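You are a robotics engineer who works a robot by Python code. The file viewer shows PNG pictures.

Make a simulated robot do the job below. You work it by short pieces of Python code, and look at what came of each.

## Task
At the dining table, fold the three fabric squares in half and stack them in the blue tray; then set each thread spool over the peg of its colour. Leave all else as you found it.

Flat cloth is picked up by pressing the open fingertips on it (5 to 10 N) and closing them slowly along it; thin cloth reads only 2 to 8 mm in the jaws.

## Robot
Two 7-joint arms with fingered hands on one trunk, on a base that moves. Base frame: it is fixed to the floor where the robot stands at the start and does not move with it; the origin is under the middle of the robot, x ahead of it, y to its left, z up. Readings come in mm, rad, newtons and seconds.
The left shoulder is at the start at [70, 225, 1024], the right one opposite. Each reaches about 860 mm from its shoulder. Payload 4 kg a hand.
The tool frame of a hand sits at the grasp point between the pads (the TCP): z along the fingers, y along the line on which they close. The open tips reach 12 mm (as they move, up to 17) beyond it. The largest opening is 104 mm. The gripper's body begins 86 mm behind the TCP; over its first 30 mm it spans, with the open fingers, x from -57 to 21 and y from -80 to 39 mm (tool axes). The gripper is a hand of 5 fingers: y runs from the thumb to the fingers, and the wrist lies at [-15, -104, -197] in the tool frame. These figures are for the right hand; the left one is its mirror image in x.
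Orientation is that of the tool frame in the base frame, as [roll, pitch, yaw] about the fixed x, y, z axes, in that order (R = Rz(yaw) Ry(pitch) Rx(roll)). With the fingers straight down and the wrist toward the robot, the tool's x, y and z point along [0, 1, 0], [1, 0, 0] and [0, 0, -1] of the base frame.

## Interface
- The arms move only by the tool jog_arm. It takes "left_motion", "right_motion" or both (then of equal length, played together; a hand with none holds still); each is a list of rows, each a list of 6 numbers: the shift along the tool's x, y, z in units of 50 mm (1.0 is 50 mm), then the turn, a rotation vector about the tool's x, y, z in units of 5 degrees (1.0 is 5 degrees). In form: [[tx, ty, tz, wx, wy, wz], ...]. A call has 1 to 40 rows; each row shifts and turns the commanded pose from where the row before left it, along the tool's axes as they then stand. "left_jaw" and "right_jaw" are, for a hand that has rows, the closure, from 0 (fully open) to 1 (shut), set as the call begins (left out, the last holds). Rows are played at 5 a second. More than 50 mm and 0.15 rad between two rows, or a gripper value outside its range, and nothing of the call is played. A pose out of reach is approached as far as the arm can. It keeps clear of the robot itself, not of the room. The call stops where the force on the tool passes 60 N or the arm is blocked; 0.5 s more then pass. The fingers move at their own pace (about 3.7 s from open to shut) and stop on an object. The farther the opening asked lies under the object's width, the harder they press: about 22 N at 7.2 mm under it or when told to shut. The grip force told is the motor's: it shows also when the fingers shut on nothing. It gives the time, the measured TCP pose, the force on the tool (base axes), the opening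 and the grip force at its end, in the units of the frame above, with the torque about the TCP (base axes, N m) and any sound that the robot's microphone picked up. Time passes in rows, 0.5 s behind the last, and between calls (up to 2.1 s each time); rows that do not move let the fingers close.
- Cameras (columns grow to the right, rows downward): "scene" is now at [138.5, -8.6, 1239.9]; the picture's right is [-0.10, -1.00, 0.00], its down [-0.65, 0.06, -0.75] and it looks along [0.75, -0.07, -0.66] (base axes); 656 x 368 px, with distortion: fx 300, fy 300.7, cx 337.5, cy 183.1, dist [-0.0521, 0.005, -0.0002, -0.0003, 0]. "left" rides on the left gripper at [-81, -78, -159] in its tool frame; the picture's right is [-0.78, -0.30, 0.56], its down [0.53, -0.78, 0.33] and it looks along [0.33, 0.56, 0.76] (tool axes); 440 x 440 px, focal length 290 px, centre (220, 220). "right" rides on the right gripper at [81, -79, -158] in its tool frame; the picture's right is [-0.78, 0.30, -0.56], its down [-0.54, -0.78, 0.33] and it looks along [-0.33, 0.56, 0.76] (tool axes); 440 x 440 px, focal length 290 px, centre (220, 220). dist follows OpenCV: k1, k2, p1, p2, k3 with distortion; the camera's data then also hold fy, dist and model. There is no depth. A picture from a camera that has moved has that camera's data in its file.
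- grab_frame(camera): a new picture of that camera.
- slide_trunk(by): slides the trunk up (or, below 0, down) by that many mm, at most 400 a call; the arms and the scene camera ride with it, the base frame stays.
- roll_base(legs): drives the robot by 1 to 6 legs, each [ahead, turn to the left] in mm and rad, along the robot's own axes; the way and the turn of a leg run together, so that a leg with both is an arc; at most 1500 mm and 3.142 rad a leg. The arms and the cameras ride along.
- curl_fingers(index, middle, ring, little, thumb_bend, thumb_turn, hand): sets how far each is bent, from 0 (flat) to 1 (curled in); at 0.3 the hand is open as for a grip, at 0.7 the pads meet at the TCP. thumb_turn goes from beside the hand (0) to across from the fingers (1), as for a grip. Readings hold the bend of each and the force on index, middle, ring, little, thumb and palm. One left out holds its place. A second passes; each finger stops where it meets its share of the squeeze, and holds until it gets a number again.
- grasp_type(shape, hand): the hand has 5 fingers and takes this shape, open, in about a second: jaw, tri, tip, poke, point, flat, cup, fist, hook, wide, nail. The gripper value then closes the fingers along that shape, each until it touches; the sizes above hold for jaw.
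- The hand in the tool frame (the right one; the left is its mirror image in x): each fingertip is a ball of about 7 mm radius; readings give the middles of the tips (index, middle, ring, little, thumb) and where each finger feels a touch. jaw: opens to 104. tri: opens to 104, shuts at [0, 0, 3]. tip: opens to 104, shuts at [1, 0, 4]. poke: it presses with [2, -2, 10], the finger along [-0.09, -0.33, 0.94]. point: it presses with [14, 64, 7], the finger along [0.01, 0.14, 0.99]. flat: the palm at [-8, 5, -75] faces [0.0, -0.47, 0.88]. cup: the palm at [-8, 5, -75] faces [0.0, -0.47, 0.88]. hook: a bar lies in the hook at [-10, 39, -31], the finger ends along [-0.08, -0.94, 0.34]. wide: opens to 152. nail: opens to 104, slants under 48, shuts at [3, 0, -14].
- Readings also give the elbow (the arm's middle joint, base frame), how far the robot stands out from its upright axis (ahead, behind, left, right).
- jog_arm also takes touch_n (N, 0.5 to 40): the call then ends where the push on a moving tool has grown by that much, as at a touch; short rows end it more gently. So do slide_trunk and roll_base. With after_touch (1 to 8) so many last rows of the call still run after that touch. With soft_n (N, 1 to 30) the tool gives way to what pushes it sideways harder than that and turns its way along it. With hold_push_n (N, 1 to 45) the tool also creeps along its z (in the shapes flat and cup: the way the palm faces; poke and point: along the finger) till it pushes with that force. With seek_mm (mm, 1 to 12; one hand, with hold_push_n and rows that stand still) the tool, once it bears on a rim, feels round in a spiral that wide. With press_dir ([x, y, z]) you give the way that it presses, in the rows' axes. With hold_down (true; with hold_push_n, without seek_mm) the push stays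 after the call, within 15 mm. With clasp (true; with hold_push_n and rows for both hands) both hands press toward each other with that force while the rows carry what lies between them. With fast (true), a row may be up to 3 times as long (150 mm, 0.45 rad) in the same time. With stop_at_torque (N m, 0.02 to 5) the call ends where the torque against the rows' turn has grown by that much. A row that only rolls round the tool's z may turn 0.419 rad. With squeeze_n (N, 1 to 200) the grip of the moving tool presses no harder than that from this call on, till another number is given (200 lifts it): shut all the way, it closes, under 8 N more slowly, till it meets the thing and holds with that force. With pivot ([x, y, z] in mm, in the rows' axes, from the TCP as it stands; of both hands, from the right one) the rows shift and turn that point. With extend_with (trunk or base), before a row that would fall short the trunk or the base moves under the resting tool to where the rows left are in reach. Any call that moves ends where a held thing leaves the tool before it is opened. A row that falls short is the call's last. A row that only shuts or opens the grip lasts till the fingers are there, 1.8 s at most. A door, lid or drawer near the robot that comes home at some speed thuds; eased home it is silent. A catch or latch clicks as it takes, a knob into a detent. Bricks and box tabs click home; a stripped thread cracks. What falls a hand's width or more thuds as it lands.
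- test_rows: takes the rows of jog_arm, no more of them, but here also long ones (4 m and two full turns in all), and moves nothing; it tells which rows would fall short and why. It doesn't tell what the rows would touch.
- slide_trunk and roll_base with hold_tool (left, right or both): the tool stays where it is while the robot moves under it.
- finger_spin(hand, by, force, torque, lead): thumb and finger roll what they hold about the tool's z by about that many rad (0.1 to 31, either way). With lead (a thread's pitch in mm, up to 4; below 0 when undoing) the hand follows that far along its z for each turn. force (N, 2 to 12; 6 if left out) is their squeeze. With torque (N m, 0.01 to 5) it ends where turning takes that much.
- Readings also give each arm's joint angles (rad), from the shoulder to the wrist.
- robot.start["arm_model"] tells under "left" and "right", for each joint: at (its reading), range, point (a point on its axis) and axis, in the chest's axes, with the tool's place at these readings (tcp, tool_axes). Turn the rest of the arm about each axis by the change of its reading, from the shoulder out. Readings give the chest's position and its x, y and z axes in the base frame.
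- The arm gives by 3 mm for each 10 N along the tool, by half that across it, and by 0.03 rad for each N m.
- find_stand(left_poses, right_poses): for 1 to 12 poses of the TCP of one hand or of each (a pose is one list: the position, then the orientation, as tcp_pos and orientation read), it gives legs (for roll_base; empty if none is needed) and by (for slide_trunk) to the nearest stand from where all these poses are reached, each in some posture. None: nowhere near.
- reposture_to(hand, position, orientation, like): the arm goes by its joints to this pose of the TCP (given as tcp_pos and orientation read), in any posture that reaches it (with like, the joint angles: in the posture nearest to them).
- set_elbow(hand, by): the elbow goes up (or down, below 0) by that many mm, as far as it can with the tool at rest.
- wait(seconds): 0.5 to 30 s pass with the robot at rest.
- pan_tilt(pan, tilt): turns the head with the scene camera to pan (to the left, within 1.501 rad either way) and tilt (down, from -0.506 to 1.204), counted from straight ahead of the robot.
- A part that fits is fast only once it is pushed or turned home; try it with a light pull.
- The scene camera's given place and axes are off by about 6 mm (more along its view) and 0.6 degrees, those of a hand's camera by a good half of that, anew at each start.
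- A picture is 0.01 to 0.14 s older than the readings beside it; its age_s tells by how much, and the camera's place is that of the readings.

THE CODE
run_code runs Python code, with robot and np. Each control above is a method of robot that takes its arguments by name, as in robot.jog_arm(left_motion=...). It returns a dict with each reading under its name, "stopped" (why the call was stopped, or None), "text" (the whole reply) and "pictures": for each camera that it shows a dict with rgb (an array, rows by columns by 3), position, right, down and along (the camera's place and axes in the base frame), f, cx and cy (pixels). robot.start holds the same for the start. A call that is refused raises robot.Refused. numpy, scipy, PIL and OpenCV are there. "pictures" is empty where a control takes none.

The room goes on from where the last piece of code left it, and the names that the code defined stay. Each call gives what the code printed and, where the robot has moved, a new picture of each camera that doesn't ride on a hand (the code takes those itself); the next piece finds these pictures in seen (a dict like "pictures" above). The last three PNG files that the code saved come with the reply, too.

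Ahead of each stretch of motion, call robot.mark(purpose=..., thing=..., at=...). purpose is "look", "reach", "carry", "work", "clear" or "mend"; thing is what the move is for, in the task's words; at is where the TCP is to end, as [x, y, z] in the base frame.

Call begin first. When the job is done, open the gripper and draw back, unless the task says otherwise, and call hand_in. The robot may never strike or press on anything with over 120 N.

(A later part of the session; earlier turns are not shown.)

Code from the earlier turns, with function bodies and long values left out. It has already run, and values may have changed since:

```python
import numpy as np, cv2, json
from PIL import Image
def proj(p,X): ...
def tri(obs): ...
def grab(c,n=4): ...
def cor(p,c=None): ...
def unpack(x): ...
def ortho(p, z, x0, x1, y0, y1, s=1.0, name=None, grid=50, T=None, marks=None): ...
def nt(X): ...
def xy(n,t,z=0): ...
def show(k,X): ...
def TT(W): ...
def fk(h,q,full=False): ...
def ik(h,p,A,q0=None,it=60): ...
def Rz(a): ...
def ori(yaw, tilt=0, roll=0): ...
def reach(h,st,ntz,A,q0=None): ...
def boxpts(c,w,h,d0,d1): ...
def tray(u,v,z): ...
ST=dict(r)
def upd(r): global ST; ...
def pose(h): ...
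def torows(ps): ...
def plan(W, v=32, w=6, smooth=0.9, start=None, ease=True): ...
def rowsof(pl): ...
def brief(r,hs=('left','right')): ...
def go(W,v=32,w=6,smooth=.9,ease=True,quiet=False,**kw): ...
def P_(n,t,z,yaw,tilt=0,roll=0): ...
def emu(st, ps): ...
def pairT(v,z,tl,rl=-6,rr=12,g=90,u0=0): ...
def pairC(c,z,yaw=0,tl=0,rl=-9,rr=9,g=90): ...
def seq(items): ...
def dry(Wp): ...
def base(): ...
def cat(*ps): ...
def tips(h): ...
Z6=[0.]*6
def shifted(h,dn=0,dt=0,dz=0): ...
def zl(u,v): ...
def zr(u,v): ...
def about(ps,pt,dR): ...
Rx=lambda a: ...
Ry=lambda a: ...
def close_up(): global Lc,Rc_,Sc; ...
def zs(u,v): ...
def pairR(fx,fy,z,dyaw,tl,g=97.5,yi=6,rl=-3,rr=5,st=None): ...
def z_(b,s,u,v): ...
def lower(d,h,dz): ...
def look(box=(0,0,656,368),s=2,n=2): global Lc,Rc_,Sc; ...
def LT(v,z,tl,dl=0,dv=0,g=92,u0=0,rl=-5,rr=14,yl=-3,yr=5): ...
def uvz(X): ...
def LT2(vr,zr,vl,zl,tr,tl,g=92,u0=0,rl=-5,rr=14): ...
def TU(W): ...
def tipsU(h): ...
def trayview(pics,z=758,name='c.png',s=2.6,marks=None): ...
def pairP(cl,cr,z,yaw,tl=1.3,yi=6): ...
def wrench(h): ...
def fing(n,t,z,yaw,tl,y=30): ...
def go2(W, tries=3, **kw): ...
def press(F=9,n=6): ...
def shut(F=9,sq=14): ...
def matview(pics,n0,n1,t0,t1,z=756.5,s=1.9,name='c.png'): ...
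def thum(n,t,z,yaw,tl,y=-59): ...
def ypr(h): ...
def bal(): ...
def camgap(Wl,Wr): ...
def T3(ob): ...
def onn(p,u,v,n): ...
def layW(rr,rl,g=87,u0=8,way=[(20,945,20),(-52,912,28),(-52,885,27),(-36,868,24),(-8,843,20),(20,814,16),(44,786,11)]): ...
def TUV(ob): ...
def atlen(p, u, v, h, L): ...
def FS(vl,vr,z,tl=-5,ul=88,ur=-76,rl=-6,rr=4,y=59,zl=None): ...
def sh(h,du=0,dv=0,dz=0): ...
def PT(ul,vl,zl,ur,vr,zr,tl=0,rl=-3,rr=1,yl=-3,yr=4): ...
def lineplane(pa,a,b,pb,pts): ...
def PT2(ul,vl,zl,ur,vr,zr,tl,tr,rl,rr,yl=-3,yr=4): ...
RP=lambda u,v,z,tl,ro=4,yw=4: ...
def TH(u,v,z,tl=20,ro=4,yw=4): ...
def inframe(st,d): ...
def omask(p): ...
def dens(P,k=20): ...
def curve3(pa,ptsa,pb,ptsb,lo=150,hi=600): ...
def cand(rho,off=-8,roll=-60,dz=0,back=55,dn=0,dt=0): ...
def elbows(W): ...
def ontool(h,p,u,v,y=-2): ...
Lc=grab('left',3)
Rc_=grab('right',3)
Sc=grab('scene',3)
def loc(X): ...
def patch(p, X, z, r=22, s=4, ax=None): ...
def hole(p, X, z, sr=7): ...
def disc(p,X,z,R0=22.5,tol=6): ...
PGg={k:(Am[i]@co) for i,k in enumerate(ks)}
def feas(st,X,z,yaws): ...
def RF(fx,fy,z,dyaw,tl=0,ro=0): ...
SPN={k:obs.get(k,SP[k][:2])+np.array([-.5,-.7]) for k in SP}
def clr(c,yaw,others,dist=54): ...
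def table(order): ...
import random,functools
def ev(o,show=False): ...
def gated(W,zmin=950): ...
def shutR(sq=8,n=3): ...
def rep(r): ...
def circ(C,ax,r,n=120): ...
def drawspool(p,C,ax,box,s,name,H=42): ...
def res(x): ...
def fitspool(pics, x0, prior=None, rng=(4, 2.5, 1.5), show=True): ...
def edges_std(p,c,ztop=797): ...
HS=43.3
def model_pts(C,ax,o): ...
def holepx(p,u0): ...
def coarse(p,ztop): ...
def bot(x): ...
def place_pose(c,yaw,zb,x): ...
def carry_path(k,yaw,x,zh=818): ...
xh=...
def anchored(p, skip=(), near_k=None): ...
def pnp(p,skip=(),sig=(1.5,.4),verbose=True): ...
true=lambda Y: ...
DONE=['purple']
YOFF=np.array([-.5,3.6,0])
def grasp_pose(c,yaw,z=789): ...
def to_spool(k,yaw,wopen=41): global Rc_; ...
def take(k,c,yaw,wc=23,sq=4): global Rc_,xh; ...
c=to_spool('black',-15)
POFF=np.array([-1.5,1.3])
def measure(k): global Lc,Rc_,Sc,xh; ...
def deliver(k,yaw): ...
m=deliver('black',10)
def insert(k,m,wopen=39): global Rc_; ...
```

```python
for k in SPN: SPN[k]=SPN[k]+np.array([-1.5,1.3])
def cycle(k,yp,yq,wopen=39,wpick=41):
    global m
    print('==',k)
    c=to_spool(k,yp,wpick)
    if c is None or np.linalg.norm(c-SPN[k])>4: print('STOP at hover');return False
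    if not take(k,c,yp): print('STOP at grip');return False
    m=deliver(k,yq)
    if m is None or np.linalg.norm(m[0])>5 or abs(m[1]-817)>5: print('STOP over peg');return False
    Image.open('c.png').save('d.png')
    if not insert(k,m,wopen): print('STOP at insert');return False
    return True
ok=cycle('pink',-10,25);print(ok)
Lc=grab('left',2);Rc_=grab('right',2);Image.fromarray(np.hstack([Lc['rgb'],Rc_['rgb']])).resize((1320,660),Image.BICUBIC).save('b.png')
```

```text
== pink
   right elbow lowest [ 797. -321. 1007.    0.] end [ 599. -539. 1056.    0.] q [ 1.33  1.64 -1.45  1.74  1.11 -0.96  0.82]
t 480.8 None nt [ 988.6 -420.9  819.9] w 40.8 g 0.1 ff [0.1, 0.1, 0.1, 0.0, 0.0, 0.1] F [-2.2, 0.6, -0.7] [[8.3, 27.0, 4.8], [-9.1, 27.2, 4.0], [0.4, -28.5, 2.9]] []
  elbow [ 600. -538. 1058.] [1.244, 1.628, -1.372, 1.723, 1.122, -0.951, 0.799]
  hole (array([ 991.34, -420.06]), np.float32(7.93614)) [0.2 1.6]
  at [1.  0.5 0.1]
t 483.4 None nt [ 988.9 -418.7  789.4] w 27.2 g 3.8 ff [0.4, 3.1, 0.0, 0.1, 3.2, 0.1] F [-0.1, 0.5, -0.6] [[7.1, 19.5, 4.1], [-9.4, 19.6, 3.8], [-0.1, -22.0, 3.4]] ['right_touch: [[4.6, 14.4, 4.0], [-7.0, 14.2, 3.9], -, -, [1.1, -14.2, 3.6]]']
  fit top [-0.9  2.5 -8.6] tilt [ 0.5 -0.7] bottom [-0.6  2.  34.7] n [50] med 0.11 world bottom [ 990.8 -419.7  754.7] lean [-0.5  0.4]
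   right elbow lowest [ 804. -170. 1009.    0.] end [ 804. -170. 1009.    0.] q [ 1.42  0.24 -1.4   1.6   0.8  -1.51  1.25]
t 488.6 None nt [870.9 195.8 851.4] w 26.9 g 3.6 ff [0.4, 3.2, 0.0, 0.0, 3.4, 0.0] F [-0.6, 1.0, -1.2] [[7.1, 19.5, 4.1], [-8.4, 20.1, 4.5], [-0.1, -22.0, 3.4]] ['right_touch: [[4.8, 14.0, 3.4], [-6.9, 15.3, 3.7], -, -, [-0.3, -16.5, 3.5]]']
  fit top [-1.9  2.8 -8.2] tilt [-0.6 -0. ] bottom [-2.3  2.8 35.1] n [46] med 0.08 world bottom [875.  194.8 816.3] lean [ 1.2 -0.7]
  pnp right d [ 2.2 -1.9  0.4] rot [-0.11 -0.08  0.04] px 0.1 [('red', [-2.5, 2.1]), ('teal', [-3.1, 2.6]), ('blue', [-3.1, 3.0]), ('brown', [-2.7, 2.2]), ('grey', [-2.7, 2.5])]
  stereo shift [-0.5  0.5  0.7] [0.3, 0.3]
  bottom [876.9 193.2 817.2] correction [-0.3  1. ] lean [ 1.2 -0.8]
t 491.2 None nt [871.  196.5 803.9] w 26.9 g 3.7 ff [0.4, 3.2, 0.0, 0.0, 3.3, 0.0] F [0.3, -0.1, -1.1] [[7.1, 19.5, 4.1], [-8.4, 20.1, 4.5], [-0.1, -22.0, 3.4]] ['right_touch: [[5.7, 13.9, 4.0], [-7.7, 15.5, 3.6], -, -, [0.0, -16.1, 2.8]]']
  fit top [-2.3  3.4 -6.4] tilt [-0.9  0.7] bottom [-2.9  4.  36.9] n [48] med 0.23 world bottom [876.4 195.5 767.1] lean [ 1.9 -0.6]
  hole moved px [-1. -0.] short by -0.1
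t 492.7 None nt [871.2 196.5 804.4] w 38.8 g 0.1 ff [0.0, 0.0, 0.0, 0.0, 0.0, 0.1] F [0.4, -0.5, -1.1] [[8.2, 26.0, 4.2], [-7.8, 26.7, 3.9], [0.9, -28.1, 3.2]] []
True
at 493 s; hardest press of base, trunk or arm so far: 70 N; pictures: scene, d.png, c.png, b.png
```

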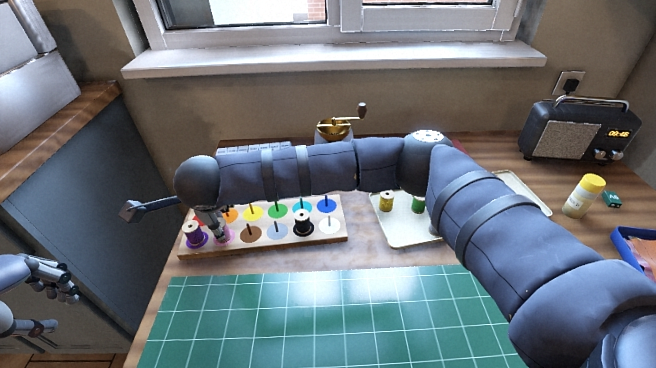

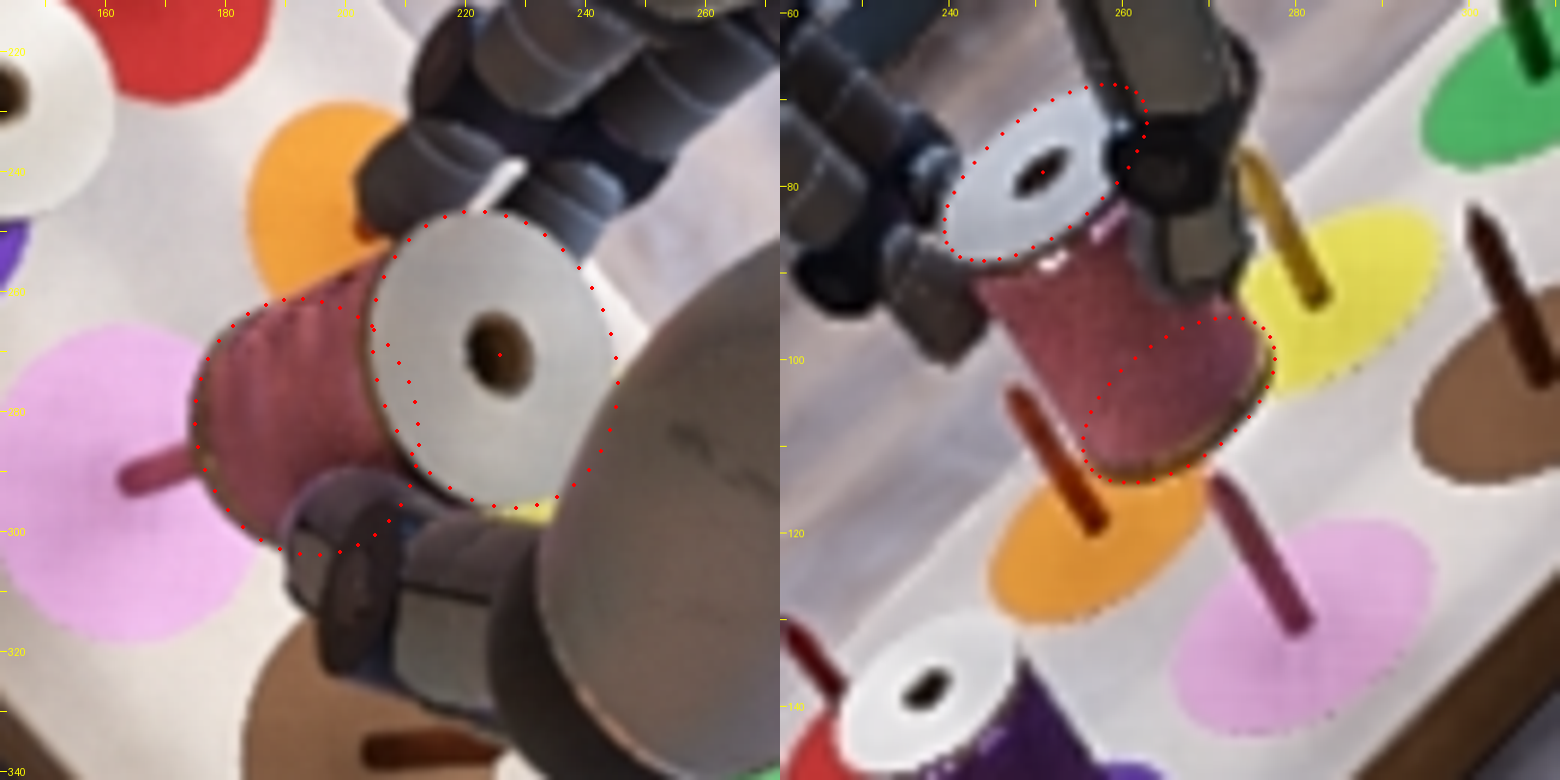

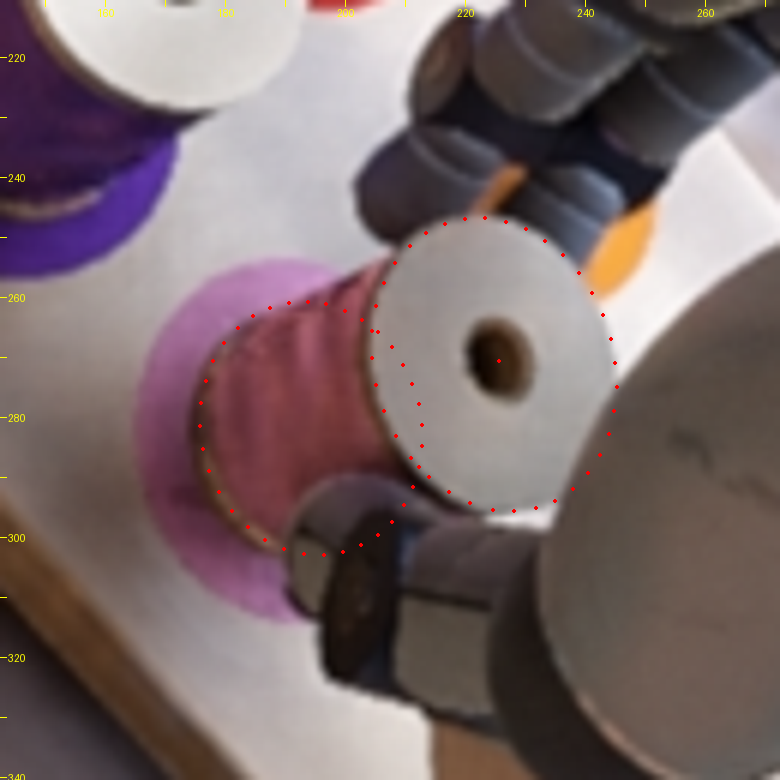

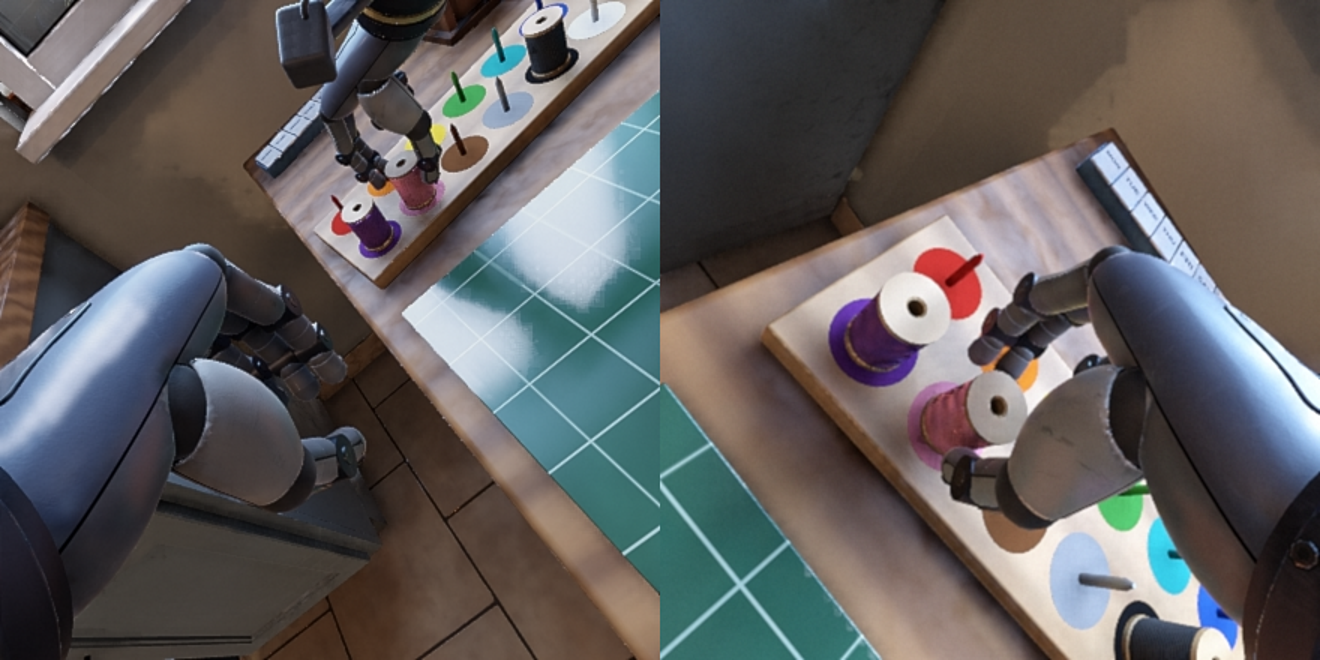

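```python
def clr(c,yaw,others):
    a=np.radians(yaw);y=np.array([np.cos(a),np.sin(a)]);x=np.array([-y[1],y[0]])
    P=[(c+9.5*x+31.5*y,8.5),(c-8.5*x+31.5*y,8.5),(c-38*y,9),(c-32*y,7)]
    return min([np.linalg.norm(q-o)-r-16.3 for q,r in P for o in others]+[60])
names=[k for k in SPN if k not in DONE];PY=list(range(-60,56,5));QY=list(range(-45,56,5))
CP={(a,b):np.array([clr(SPN[a],y,[SPN[b]]) for y in PY]) for a in SPN for b in SPN if a!=b}
CQ={(a,b):np.array([clr(PGg[a][:2],y,[PGg[b][:2]]) for y in QY]) for a in SPN for b in SPN if a!=b}
def ev(o):
    tot=0;out=[]
    for i,k in enumerate(o):
        cp=np.min([CP[k,j] for j in o[i+1:]]+[np.full(len(PY),60)],0);cq=np.min([CQ[k,j] for j in DONE+o[:i]]+[np.full(len(QY),60)],0)
        nat=5+PGg[k][1]/10;natp=5+(SPN[k][1]+170)/15
        a=np.maximum(0,16-cp)**2+((np.array(PY)-natp)/12)**2;b=np.maximum(0,16-cq)**2+((np.array(QY)-nat)/9)**2
        tot+=a.min()+b.min();out.append((k,PY[a.argmin()],int(cp[a.argmin()]),QY[b.argmin()],int(cq[b.argmin()])))
    return (tot,out)
best=None
for rep_ in range(6):
    o=names[:];random.shuffle(o);c=ev(o)[0]
    for it in range(2000):
        o2=o[:];x=o2.pop(random.randrange(9));o2.insert(random.randrange(9),x);c2=ev(o2)[0]
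        if c2<c or random.random()<np.exp((c-c2)/(30*(1-it/2000)+.1)): o,c=o2,c2
    if best is None or c<best[0]: best=ev(o)
print(best[0]);[print(x) for x in best[1]];PLAN=best[1]
```

```text
159.92308877235016
('teal', -45, 11, 45, 14)
('grey', -10, 14, 15, 34)
('white', 35, 14, 0, 31)
('green', 50, 13, 45, 14)
('blue', -40, 15, -35, 14)
('brown', -5, 32, 20, 22)
('yellow', 5, 56, 45, 14)
('orange', -5, 60, 45, 14)
('red', 0, 60, 45, 14)
at 493 s; hardest press of base, trunk or arm so far: 70 N; pictures: none, as the robot has not moved
```

```python
def snap():
    global Lc,Rc_
    Lc=grab('left',2);Rc_=grab('right',2);Image.fromarray(np.hstack([Lc['rgb'],Rc_['rgb']])).resize((1320,660),Image.BICUBIC).save('b.png')
ok=cycle('teal',-45,45);print(ok);snap()
```

```text
== teal
   right elbow lowest [ 805. -171. 1011.    0.] end [ 688. -488. 1035.    0.] q [ 1.35  1.32 -1.42  1.7   0.86 -1.5   1.57]
t 497.1 None nt [1015.5 -356.5  819.6] w 40.8 g 0.0 ff [0.0, 0.1, 0.0, 0.1, 0.1, 0.0] F [-0.6, -0.7, -0.8] [[9.5, 27.1, 4.2], [-7.8, 26.7, 3.9], [-0.8, -29.4, 2.4]] []
  elbow [ 687. -486. 1035.] [1.382, 1.314, -1.449, 1.682, 0.871, -1.491, 1.557]
  hole (array([1015.98, -359.56]), np.float32(7.425599)) [-0.3 -0.2]
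  at [0.1 0.4 0. ]
t 499.9 None nt [1013.8 -356.4  789.1] w 25.5 g 3.8 ff [0.3, 2.9, 0.0, 0.0, 3.1, 0.0] F [-0.4, 0.5, -0.9] [[9.0, 18.0, 3.7], [-7.9, 19.2, 3.2], [0.2, -21.5, 2.8]] ['right_touch: [-, [-6.6, 14.0, 3.8], -, -, [-1.5, -15.2, 3.0]]']
  fit top [-0.6  2.2 -8.3] tilt [-1.1  0.8] bottom [-1.5  2.8 35. ] n [47] med 0.2 world bottom [1014.7 -359.4  754.1] lean [-0.3 -1.3]
   right elbow lowest [ 790. -346. 1024.    0.] end [ 790. -346. 1024.    0.] q [ 1.44  0.78 -1.4   1.74  1.17 -1.11  0.6 ]
t 504.8 None nt [948.4  32.4 851.1] w 25.8 g 3.6 ff [0.0, 1.6, 0.0, 0.0, 1.6, 0.1] F [-0.8, 1.4, 1.9] [[9.0, 18.0, 3.7], [-9.2, 18.6, 4.2], [-0.3, -22.3, 3.6]] ['right_touch: [-, [-8.7, 13.3, 3.7], -, -, [-0.9, -15.9, 2.7]]']
  fit top [-2.1  2.3 -7.6] tilt [-2.1  2.1] bottom [-3.7  3.9 35.6] n [46] med 0.08 world bottom [952.8  32.8 815.4] lean [1.6 0.5]
  pnp right d [ 1.9 -1.7  0.4] rot [-0.33 -0.33 -0.04] px 0.2 [('red', [-2.2, 3.0]), ('orange', [-2.3, 2.6]), ('yellow', [-2.3, 2.4]), ('green', [-2.5, 2.2]), ('teal', [-2.6, 2.1]), ('blue', [-2.7, 2.2]), ('brown', [-2.3, 2.4]), ('grey', [-2.2, 2.2]), ('white', [-2.4, 2.3])]
  bottom [954.9  30.9 815.8] correction [-3.9  1.5] lean [1.9 0.1]
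t 507.6 None nt [944.6  34.6 805. ] w 24.5 g 4.1 ff [0.2, 3.5, 0.0, 0.0, 2.7, 0.0] F [4.0, 1.6, -2.1] [[9.2, 17.6, 3.8], [-8.3, 18.5, 4.3], [0.0, -20.6, 2.8]] ['right_touch: [-, [-8.2, 14.1, 4.6], -, -, [-0.9, -14.4, 2.6]]']
  fit top [-1.7  2.8 -8.1] tilt [-3.2  0.2] bottom [-4.2  3.  35.1] n [50] med 0.16 world bottom [948.8  34.  769.8] lean [ 1.  -1.7]
  hole moved px [ 0.2 -1.2] short by -0.1
t 509.0 None nt [944.6  34.6 804.9] w 39.1 g 0.0 ff [0.0, 0.0, 0.0, 0.0, 0.0, 0.0] F [2.2, 0.7, -1.8] [[8.5, 26.1, 4.5], [-7.7, 26.7, 4.3], [0.3, -26.6, 2.5]] []
True
at 509 s; hardest press of base, trunk or arm so far: 70 N; pictures: scene, d.png, c.png, b.png
```

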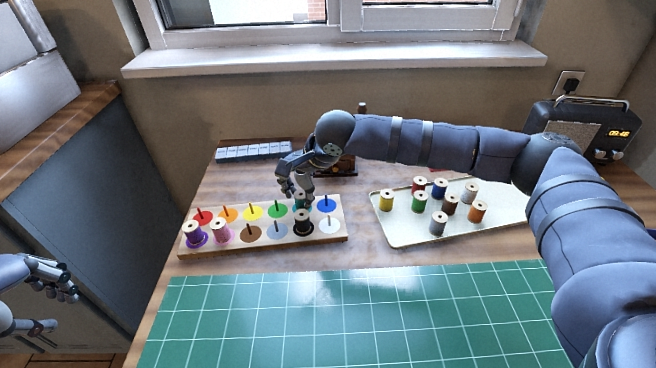

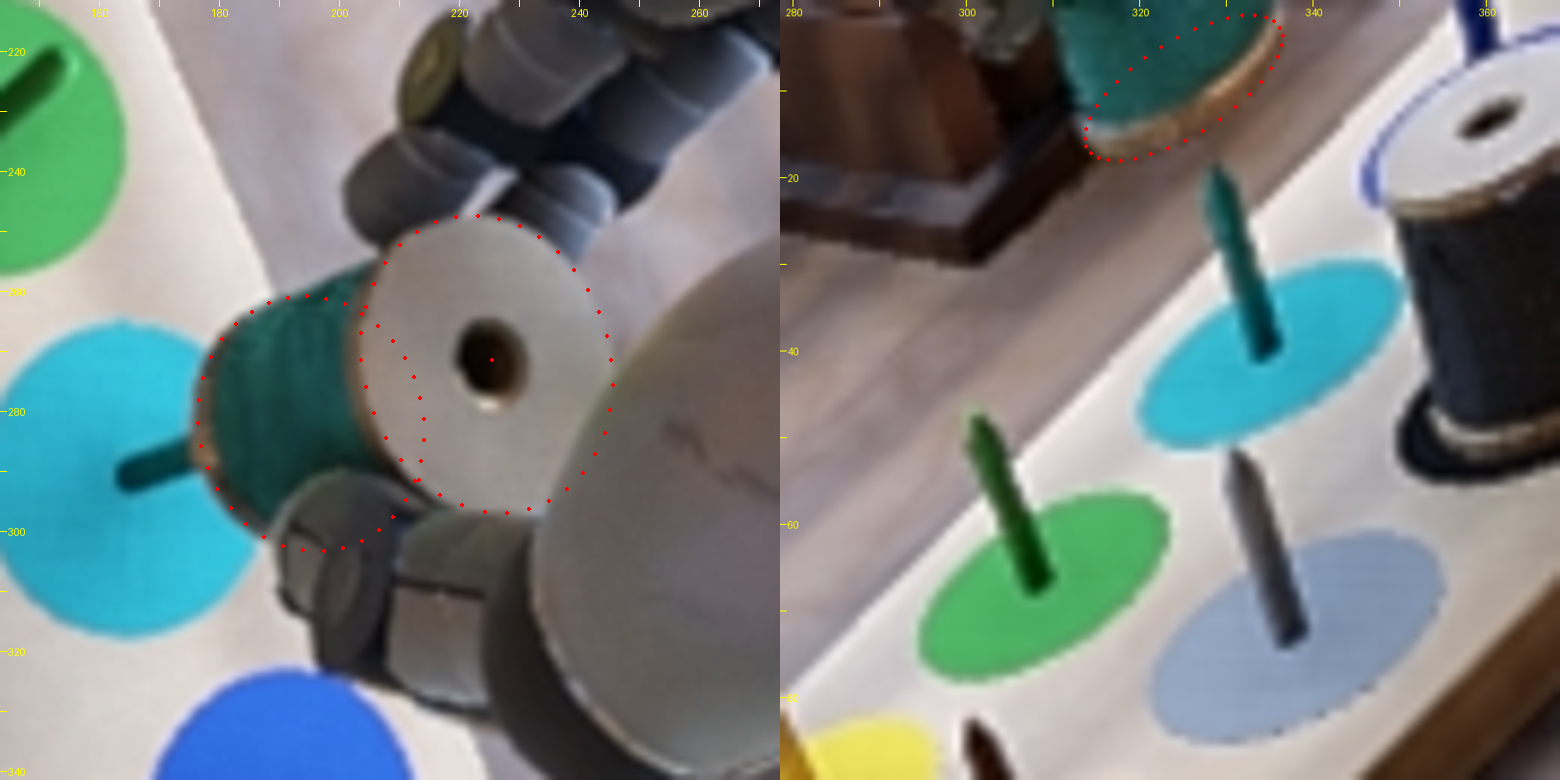

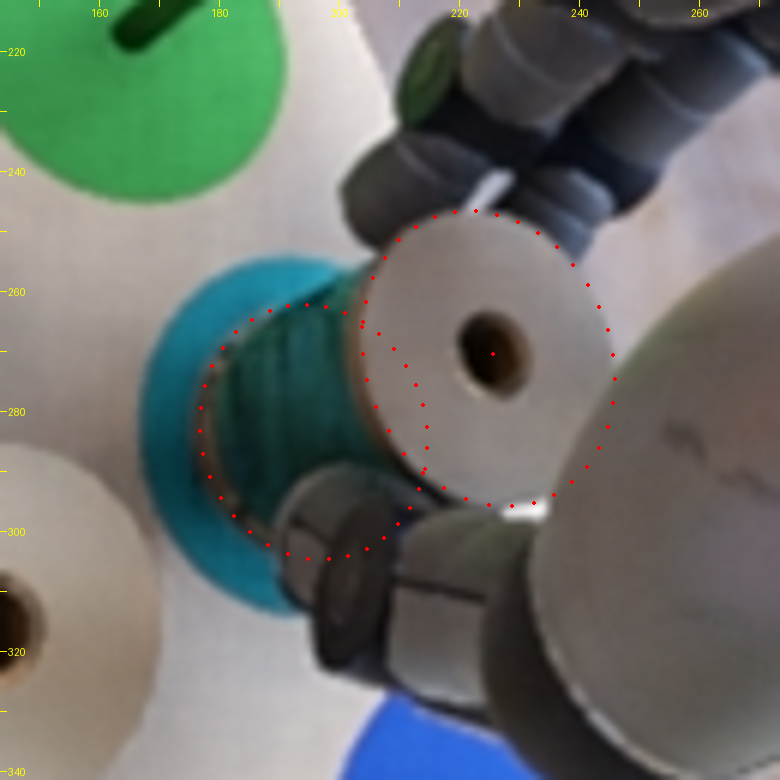

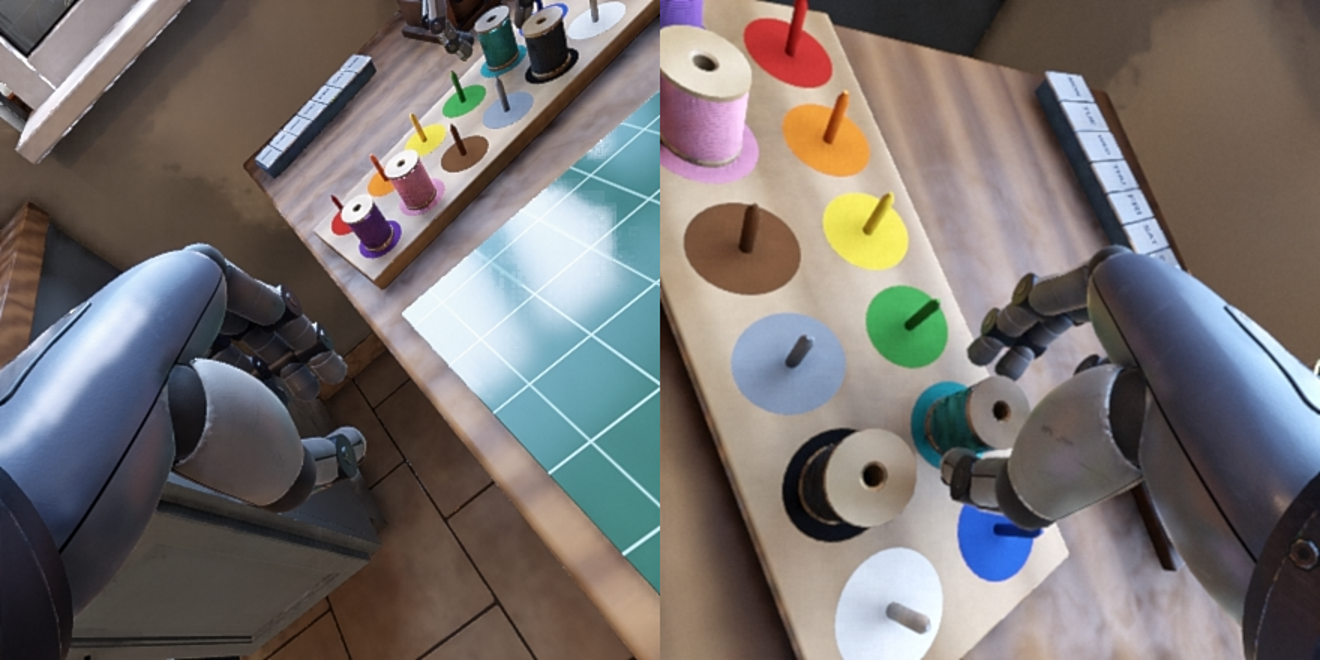

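```python
import inspect
print(DONE, YOFF, POFF)
for k in SPN: print(k, np.round(SPN[k],1), np.round(PGg[k],1) if k in PGg else None)
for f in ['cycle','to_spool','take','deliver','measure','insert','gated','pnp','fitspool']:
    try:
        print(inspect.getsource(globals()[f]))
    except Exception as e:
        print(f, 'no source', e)
snap()
```

```text
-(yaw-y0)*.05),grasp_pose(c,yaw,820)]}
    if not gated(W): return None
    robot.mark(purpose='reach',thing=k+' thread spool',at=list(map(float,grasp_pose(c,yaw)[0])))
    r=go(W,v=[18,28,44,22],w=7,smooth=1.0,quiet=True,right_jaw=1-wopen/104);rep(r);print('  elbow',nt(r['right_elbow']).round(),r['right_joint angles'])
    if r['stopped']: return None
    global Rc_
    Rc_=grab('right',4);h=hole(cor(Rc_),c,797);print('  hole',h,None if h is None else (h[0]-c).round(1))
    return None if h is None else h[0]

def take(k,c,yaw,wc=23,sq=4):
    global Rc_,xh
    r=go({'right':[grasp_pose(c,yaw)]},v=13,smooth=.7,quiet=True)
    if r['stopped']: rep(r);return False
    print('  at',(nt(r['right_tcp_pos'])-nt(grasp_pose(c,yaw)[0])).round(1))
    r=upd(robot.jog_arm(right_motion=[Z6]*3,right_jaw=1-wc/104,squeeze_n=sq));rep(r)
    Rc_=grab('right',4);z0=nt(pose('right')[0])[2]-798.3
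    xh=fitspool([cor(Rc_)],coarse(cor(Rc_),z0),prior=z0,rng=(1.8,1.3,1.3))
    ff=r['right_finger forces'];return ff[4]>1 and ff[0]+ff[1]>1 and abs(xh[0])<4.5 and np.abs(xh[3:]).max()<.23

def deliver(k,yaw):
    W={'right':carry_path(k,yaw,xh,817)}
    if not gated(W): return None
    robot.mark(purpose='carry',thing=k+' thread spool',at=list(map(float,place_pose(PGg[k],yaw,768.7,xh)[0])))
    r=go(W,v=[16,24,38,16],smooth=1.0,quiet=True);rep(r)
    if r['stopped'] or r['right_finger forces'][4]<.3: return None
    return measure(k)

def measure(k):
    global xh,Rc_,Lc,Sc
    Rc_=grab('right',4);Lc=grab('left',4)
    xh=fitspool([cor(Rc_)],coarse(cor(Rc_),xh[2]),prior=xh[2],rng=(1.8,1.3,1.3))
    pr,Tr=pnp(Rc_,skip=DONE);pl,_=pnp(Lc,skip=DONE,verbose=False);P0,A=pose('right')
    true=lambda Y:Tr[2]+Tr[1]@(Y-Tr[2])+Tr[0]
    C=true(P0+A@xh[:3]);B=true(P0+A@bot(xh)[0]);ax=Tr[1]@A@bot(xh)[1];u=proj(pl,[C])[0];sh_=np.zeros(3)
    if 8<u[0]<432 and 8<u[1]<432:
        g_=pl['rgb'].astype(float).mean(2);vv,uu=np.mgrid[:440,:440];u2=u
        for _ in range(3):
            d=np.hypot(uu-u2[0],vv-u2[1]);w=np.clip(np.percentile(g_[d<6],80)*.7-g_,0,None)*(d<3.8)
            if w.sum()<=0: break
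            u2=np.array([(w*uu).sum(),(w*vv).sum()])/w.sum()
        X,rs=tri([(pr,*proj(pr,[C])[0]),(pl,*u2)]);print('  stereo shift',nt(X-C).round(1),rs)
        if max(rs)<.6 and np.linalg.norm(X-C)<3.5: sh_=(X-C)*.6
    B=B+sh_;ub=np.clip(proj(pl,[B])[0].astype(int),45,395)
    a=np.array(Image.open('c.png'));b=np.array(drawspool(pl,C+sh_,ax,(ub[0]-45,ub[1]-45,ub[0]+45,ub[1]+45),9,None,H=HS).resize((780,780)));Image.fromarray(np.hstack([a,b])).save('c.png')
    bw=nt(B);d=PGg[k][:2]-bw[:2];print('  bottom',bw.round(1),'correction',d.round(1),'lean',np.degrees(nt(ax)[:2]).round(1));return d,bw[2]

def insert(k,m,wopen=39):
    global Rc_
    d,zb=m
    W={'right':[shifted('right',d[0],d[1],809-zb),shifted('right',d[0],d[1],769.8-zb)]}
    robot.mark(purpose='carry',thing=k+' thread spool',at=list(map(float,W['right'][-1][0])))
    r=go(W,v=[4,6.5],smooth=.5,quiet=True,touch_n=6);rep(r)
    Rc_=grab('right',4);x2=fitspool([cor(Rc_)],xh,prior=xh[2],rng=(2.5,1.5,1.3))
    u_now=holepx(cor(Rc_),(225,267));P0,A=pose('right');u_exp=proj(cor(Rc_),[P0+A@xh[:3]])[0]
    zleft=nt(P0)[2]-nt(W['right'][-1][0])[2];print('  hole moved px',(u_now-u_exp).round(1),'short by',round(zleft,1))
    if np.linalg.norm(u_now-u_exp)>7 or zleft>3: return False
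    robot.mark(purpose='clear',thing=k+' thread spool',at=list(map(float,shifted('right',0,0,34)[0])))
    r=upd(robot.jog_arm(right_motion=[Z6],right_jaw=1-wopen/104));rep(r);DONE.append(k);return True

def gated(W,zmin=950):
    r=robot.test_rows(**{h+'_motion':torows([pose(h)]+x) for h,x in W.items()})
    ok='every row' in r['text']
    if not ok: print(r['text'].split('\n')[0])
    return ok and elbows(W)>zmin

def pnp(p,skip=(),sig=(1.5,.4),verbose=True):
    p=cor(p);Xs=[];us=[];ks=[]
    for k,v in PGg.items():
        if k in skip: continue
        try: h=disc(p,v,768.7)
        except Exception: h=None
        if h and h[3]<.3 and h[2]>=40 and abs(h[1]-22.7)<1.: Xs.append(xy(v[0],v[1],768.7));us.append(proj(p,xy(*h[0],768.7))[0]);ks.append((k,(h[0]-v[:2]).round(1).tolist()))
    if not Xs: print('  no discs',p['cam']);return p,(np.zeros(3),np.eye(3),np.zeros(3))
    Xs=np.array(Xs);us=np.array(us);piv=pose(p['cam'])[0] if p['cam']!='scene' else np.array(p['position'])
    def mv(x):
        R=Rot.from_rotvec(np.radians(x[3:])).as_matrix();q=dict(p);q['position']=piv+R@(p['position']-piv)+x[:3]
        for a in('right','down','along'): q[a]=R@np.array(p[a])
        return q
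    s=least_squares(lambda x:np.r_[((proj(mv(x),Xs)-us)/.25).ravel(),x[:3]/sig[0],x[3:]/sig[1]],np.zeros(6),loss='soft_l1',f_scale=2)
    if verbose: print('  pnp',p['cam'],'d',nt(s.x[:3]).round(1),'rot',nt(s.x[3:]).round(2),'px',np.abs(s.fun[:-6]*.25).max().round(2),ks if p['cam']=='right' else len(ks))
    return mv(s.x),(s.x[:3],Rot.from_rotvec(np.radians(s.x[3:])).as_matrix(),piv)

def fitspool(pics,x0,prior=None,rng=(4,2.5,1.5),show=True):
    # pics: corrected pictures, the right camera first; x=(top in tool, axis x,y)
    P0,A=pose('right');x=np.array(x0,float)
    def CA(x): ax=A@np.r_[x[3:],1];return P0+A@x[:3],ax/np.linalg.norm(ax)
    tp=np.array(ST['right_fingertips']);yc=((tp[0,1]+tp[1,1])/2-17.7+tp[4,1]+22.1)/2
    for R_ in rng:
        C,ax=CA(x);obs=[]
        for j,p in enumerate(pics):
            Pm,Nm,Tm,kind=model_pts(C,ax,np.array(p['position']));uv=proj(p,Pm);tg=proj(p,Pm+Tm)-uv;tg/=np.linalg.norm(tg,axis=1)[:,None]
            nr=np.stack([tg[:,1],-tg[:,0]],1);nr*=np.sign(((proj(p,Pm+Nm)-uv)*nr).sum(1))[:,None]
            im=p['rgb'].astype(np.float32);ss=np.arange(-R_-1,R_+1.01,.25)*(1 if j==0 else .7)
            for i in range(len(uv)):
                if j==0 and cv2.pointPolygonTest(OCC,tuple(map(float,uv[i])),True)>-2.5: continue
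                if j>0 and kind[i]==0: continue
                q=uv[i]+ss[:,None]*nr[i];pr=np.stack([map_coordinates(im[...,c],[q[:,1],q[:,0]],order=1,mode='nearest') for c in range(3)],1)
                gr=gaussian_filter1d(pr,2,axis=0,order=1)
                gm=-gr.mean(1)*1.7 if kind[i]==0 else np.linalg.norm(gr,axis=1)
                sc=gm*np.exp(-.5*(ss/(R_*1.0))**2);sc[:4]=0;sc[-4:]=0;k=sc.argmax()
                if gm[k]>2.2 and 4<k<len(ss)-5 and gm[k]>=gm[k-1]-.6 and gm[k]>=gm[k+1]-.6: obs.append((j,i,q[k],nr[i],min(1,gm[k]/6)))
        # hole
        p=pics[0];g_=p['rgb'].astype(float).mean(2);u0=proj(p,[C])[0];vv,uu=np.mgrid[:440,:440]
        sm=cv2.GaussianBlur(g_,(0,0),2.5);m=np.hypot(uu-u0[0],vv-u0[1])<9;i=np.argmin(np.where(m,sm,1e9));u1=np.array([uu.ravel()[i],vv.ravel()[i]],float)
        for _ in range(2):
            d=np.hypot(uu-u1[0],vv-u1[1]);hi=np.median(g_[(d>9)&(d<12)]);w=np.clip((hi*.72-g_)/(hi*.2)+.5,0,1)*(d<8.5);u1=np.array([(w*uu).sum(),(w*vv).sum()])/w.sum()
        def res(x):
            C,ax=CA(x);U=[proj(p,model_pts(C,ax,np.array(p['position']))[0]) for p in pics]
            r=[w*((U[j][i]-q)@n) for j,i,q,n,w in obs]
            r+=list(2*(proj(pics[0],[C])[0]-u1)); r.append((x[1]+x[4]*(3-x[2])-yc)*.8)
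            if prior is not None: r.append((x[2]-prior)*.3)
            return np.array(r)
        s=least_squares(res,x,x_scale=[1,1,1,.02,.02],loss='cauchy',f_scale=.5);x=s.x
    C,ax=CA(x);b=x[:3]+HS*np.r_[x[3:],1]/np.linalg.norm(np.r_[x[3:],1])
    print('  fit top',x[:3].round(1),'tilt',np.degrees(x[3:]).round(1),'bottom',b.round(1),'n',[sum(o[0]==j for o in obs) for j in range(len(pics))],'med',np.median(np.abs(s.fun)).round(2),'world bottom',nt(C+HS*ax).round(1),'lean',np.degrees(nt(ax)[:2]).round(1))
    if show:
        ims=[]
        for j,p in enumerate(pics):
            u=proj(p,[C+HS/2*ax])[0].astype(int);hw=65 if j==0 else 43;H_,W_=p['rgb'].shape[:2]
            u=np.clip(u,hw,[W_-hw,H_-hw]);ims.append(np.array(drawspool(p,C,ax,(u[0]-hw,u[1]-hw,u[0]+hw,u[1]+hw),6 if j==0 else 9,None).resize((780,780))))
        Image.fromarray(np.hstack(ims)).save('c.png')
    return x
at 509 s; hardest press of base, trunk or arm so far: 70 N; pictures: b.png
```

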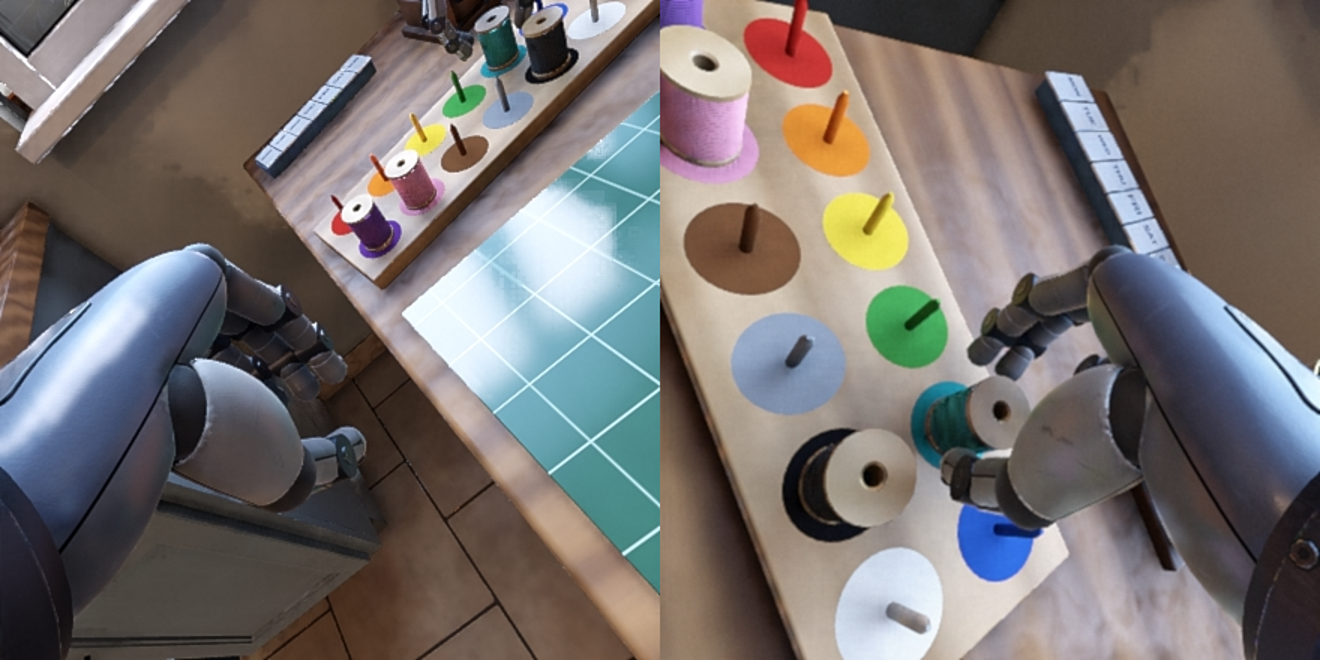

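```python
print(DONE, YOFF, POFF)
for k in SPN: print(k, np.round(SPN[k],1), np.round(PGg[k],1) if k in PGg else None)
look((200,60,656,330),3,4)
```

```text
['purple', 'black', 'pink', 'teal'] [-0.5  3.6  0. ] [-1.5  1.3]
black [1027.6 -484.5] [891.1  27.1 769. ]
green [ 946.4 -236. ] [946.2  88.1 768.9]
grey [ 879.8 -259.8] [886.3  82.8 768.9]
orange [ 907.5 -357.4] [936.5 199.5 768.6]
pink [ 991.2 -421.6] [876.6 194.2 768.6]
purple [ 882.2 -173. ] [871.8 249.9 768.4]
red [ 997.2 -247.6] [931.7 255.2 768.5]
white [ 967.8 -363.3] [895.9 -28.7 769.1]
yellow [ 956.2 -161.4] [941.3 143.8 768.7]
brown [ 934.4 -304.4] [881.4 138.5 768.7]
blue [ 986.8 -295.7] [955.8 -23.3 769.2]
teal [1016.3 -359.4] [951.   32.4 769. ]
at 509 s; hardest press of base, trunk or arm so far: 70 N; pictures: b.png, a.png
```

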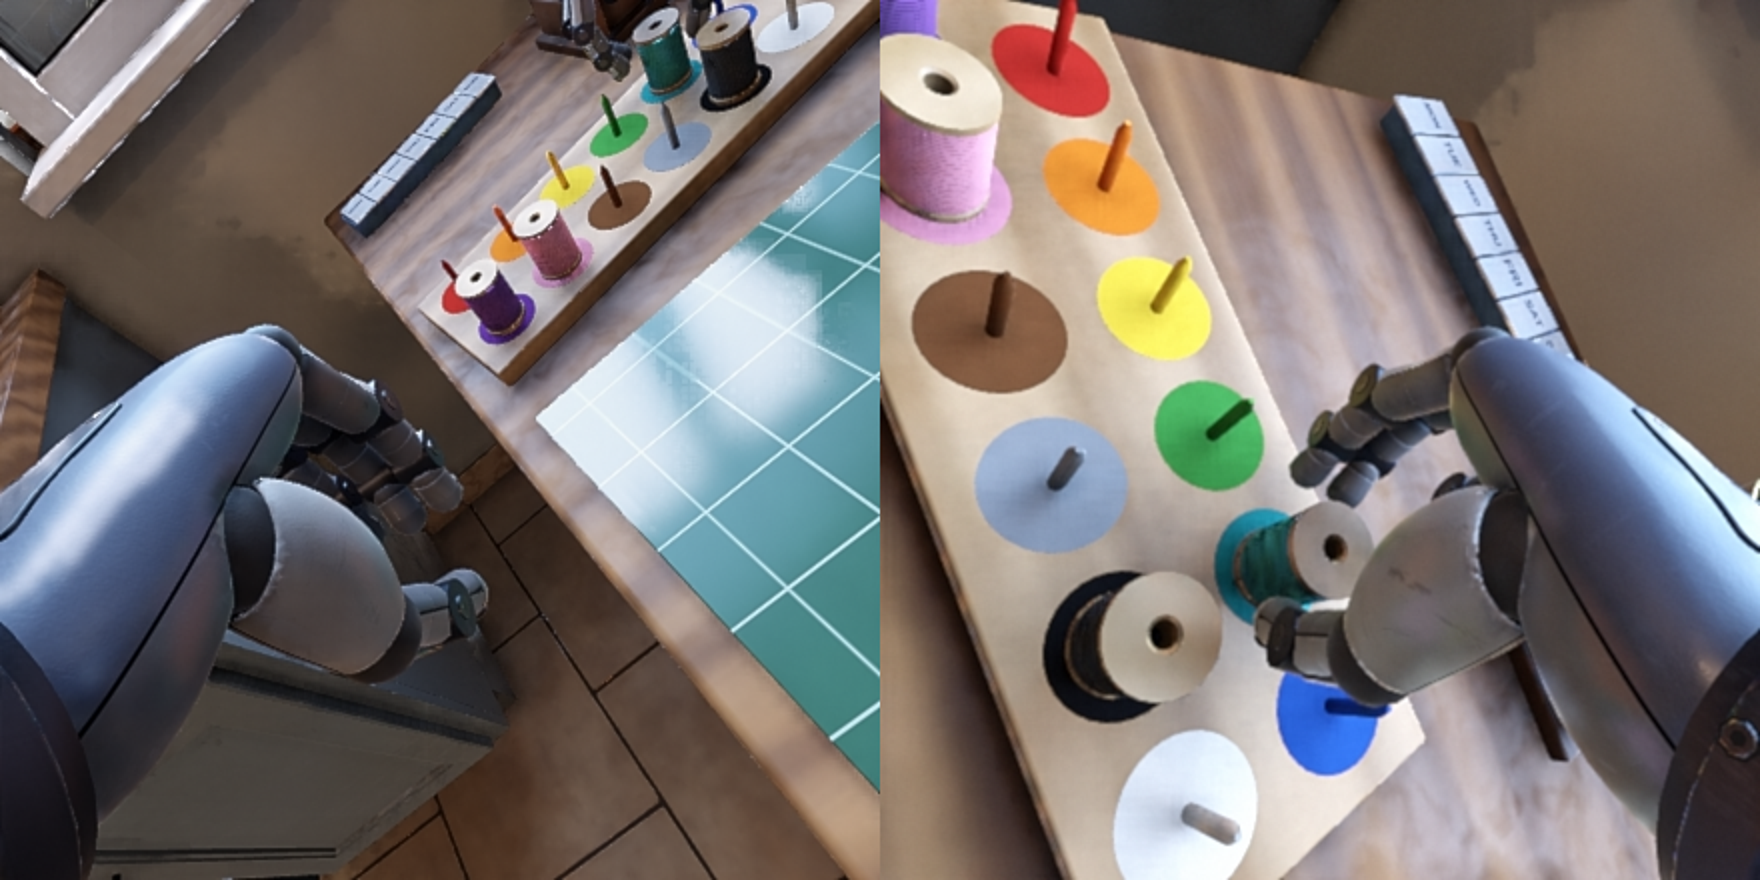

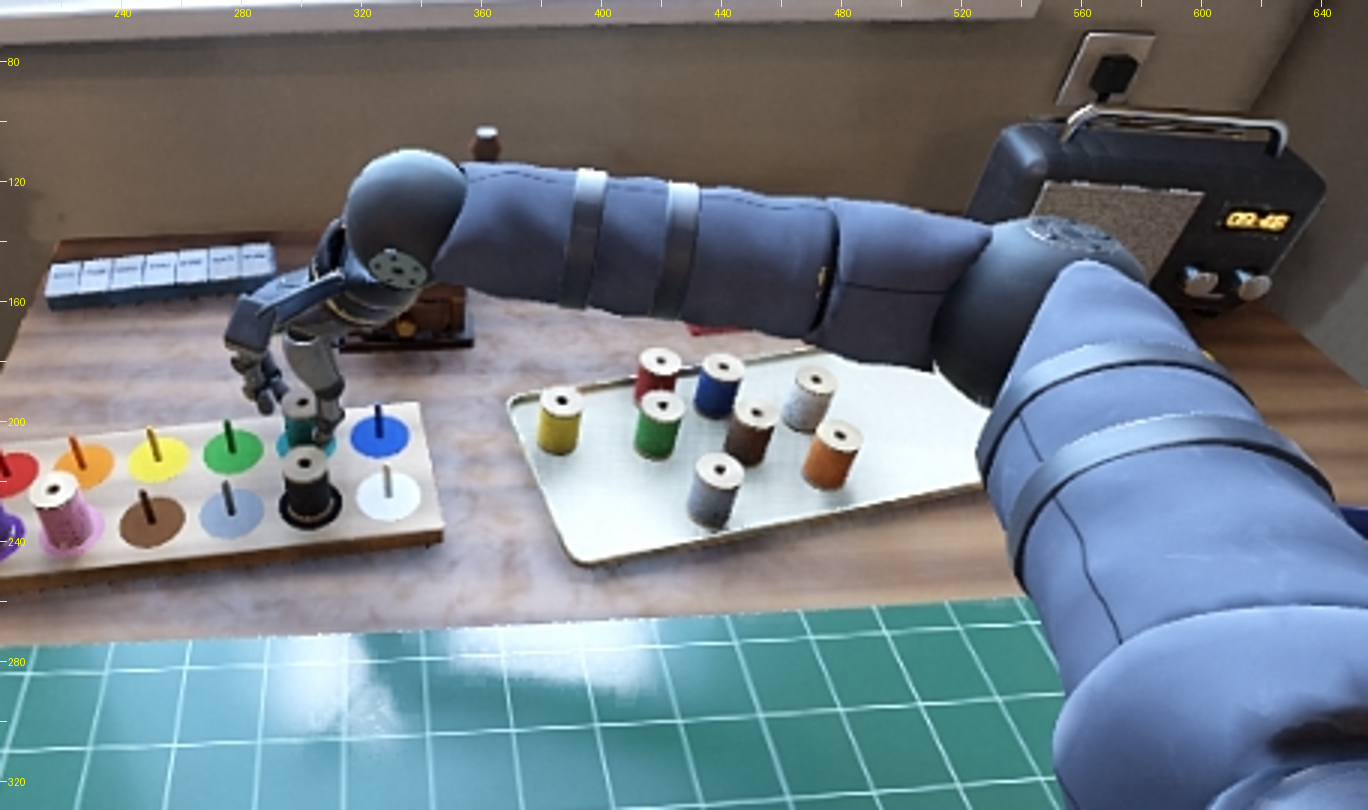

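```python
YOFF=np.array([0.5,3.2,0.]);POFF=np.array([-1.8,1.5])
ok=cycle('grey',-10,15);print(ok);snap()
```

```text
== grey
   right elbow lowest [ 789. -344. 1009.    0.] end [ 625. -529. 1049.    0.] q [ 1.29  1.55 -1.43  2.32  0.83 -1.34  1.42]
t 512.5 None nt [ 876.6 -260.9  819.3] w 40.1 g 0.0 ff [0.1, 0.0, 0.1, 0.0, 0.1, 0.0] F [-0.9, -1.8, -1.9] [[9.0, 26.7, 3.7], [-7.7, 26.7, 4.3], [-1.2, -28.6, 3.1]] []
  elbow [ 621. -529. 1049.] [1.246, 1.555, -1.386, 2.314, 0.831, -1.328, 1.419]
  hole (array([ 880.37, -259.63]), np.float32(7.642575)) [0.6 0.2]
  at [0.3 0.7 0.2]
t 515.2 None nt [ 877.5 -258.8  788.9] w 25.8 g 4.3 ff [0.9, 2.0, 0.0, 0.0, 2.9, 0.0] F [1.6, -1.9, -1.7] [[8.7, 18.9, 3.2], [-9.0, 20.2, 4.0], [-0.5, -19.6, 3.1]] ['right_touch: [[5.9, 13.6, 2.3], [-7.4, 14.9, 3.1], -, -, [-2.4, -15.1, 3.1]]']
  fit top [-1.5  3.7 -9.4] tilt [ 1.4 -0.8] bottom [-0.4  3.  33.9] n [52] med 0.18 world bottom [ 880.5 -259.6  755. ] lean [-0.5  1.6]
   right elbow lowest [ 808. -260. 1007.    0.] end [ 808. -260. 1007.    0.] q [ 1.4   0.51 -1.39  1.9   0.8  -1.63  1.39]
t 518.9 None nt [880.3  84.1 849.4] w 25.5 g 3.9 ff [0.9, 2.1, 0.0, 0.0, 2.8, 0.0] F [0.1, -0.8, -0.6] [[8.7, 18.9, 3.2], [-9.0, 20.2, 4.0], [-0.5, -19.6, 3.1]] ['right_touch: [[7.9, 12.9, 3.0], [-6.2, 14.3, 3.7], -, -, [-1.6, -15.1, 2.7]]']
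  fit top [-2.   4.2 -9.2] tilt [ 1.1 -1. ] bottom [-1.1  3.5 34.1] n [55] med 0.06 world bottom [884.6  83.1 815.4] lean [-0.2 -0.4]
  pnp right d [ 1.2 -1.3  0.4] rot [-0.18 -0.09 -0.07] px 0.09 [('red', [-1.5, 1.7]), ('orange', [-1.5, 1.6]), ('yellow', [-1.7, 1.6]), ('brown', [-1.5, 1.6]), ('grey', [-1.5, 1.7]), ('white', [-1.5, 2.1])]
  stereo shift [-0.5  0.3  0.7] [0.0, 0.0]
  bottom [885.5  81.9 816.2] correction [0.7 0.8] lean [-0.1 -0.6]
t 521.6 None nt [880.8  85.6 803.5] w 25.8 g 3.8 ff [0.9, 2.7, 0.0, 0.1, 3.2, 0.0] F [1.5, 0.7, 0.5] [[7.4, 19.2, 3.7], [-9.2, 20.1, 2.7], [-0.5, -19.6, 3.1]] ['right_touch: [[6.3, 13.6, 4.0], [-6.6, 15.1, 2.9], -, -, [-2.1, -15.5, 3.4]]']
  fit top [-1.6  3.5 -9.7] tilt [-1.4 -0.4] bottom [-2.6  3.2 33.6] n [49] med 0.08 world bottom [885.3  83.2 770. ] lean [ 1.1 -2.7]
  hole moved px [-0.5  0.6] short by 0.5
t 522.9 None nt [880.7  85.4 803.5] w 39.4 g 0.0 ff [0.0, 0.0, 0.0, 0.0, 0.1, 0.1] F [1.2, 0.3, 0.5] [[8.4, 25.9, 4.0], [-9.1, 27.4, 3.5], [0.2, -28.4, 3.2]] []
True
at 523 s; hardest press of base, trunk or arm so far: 70 N; pictures: scene, d.png, c.png, b.png
```

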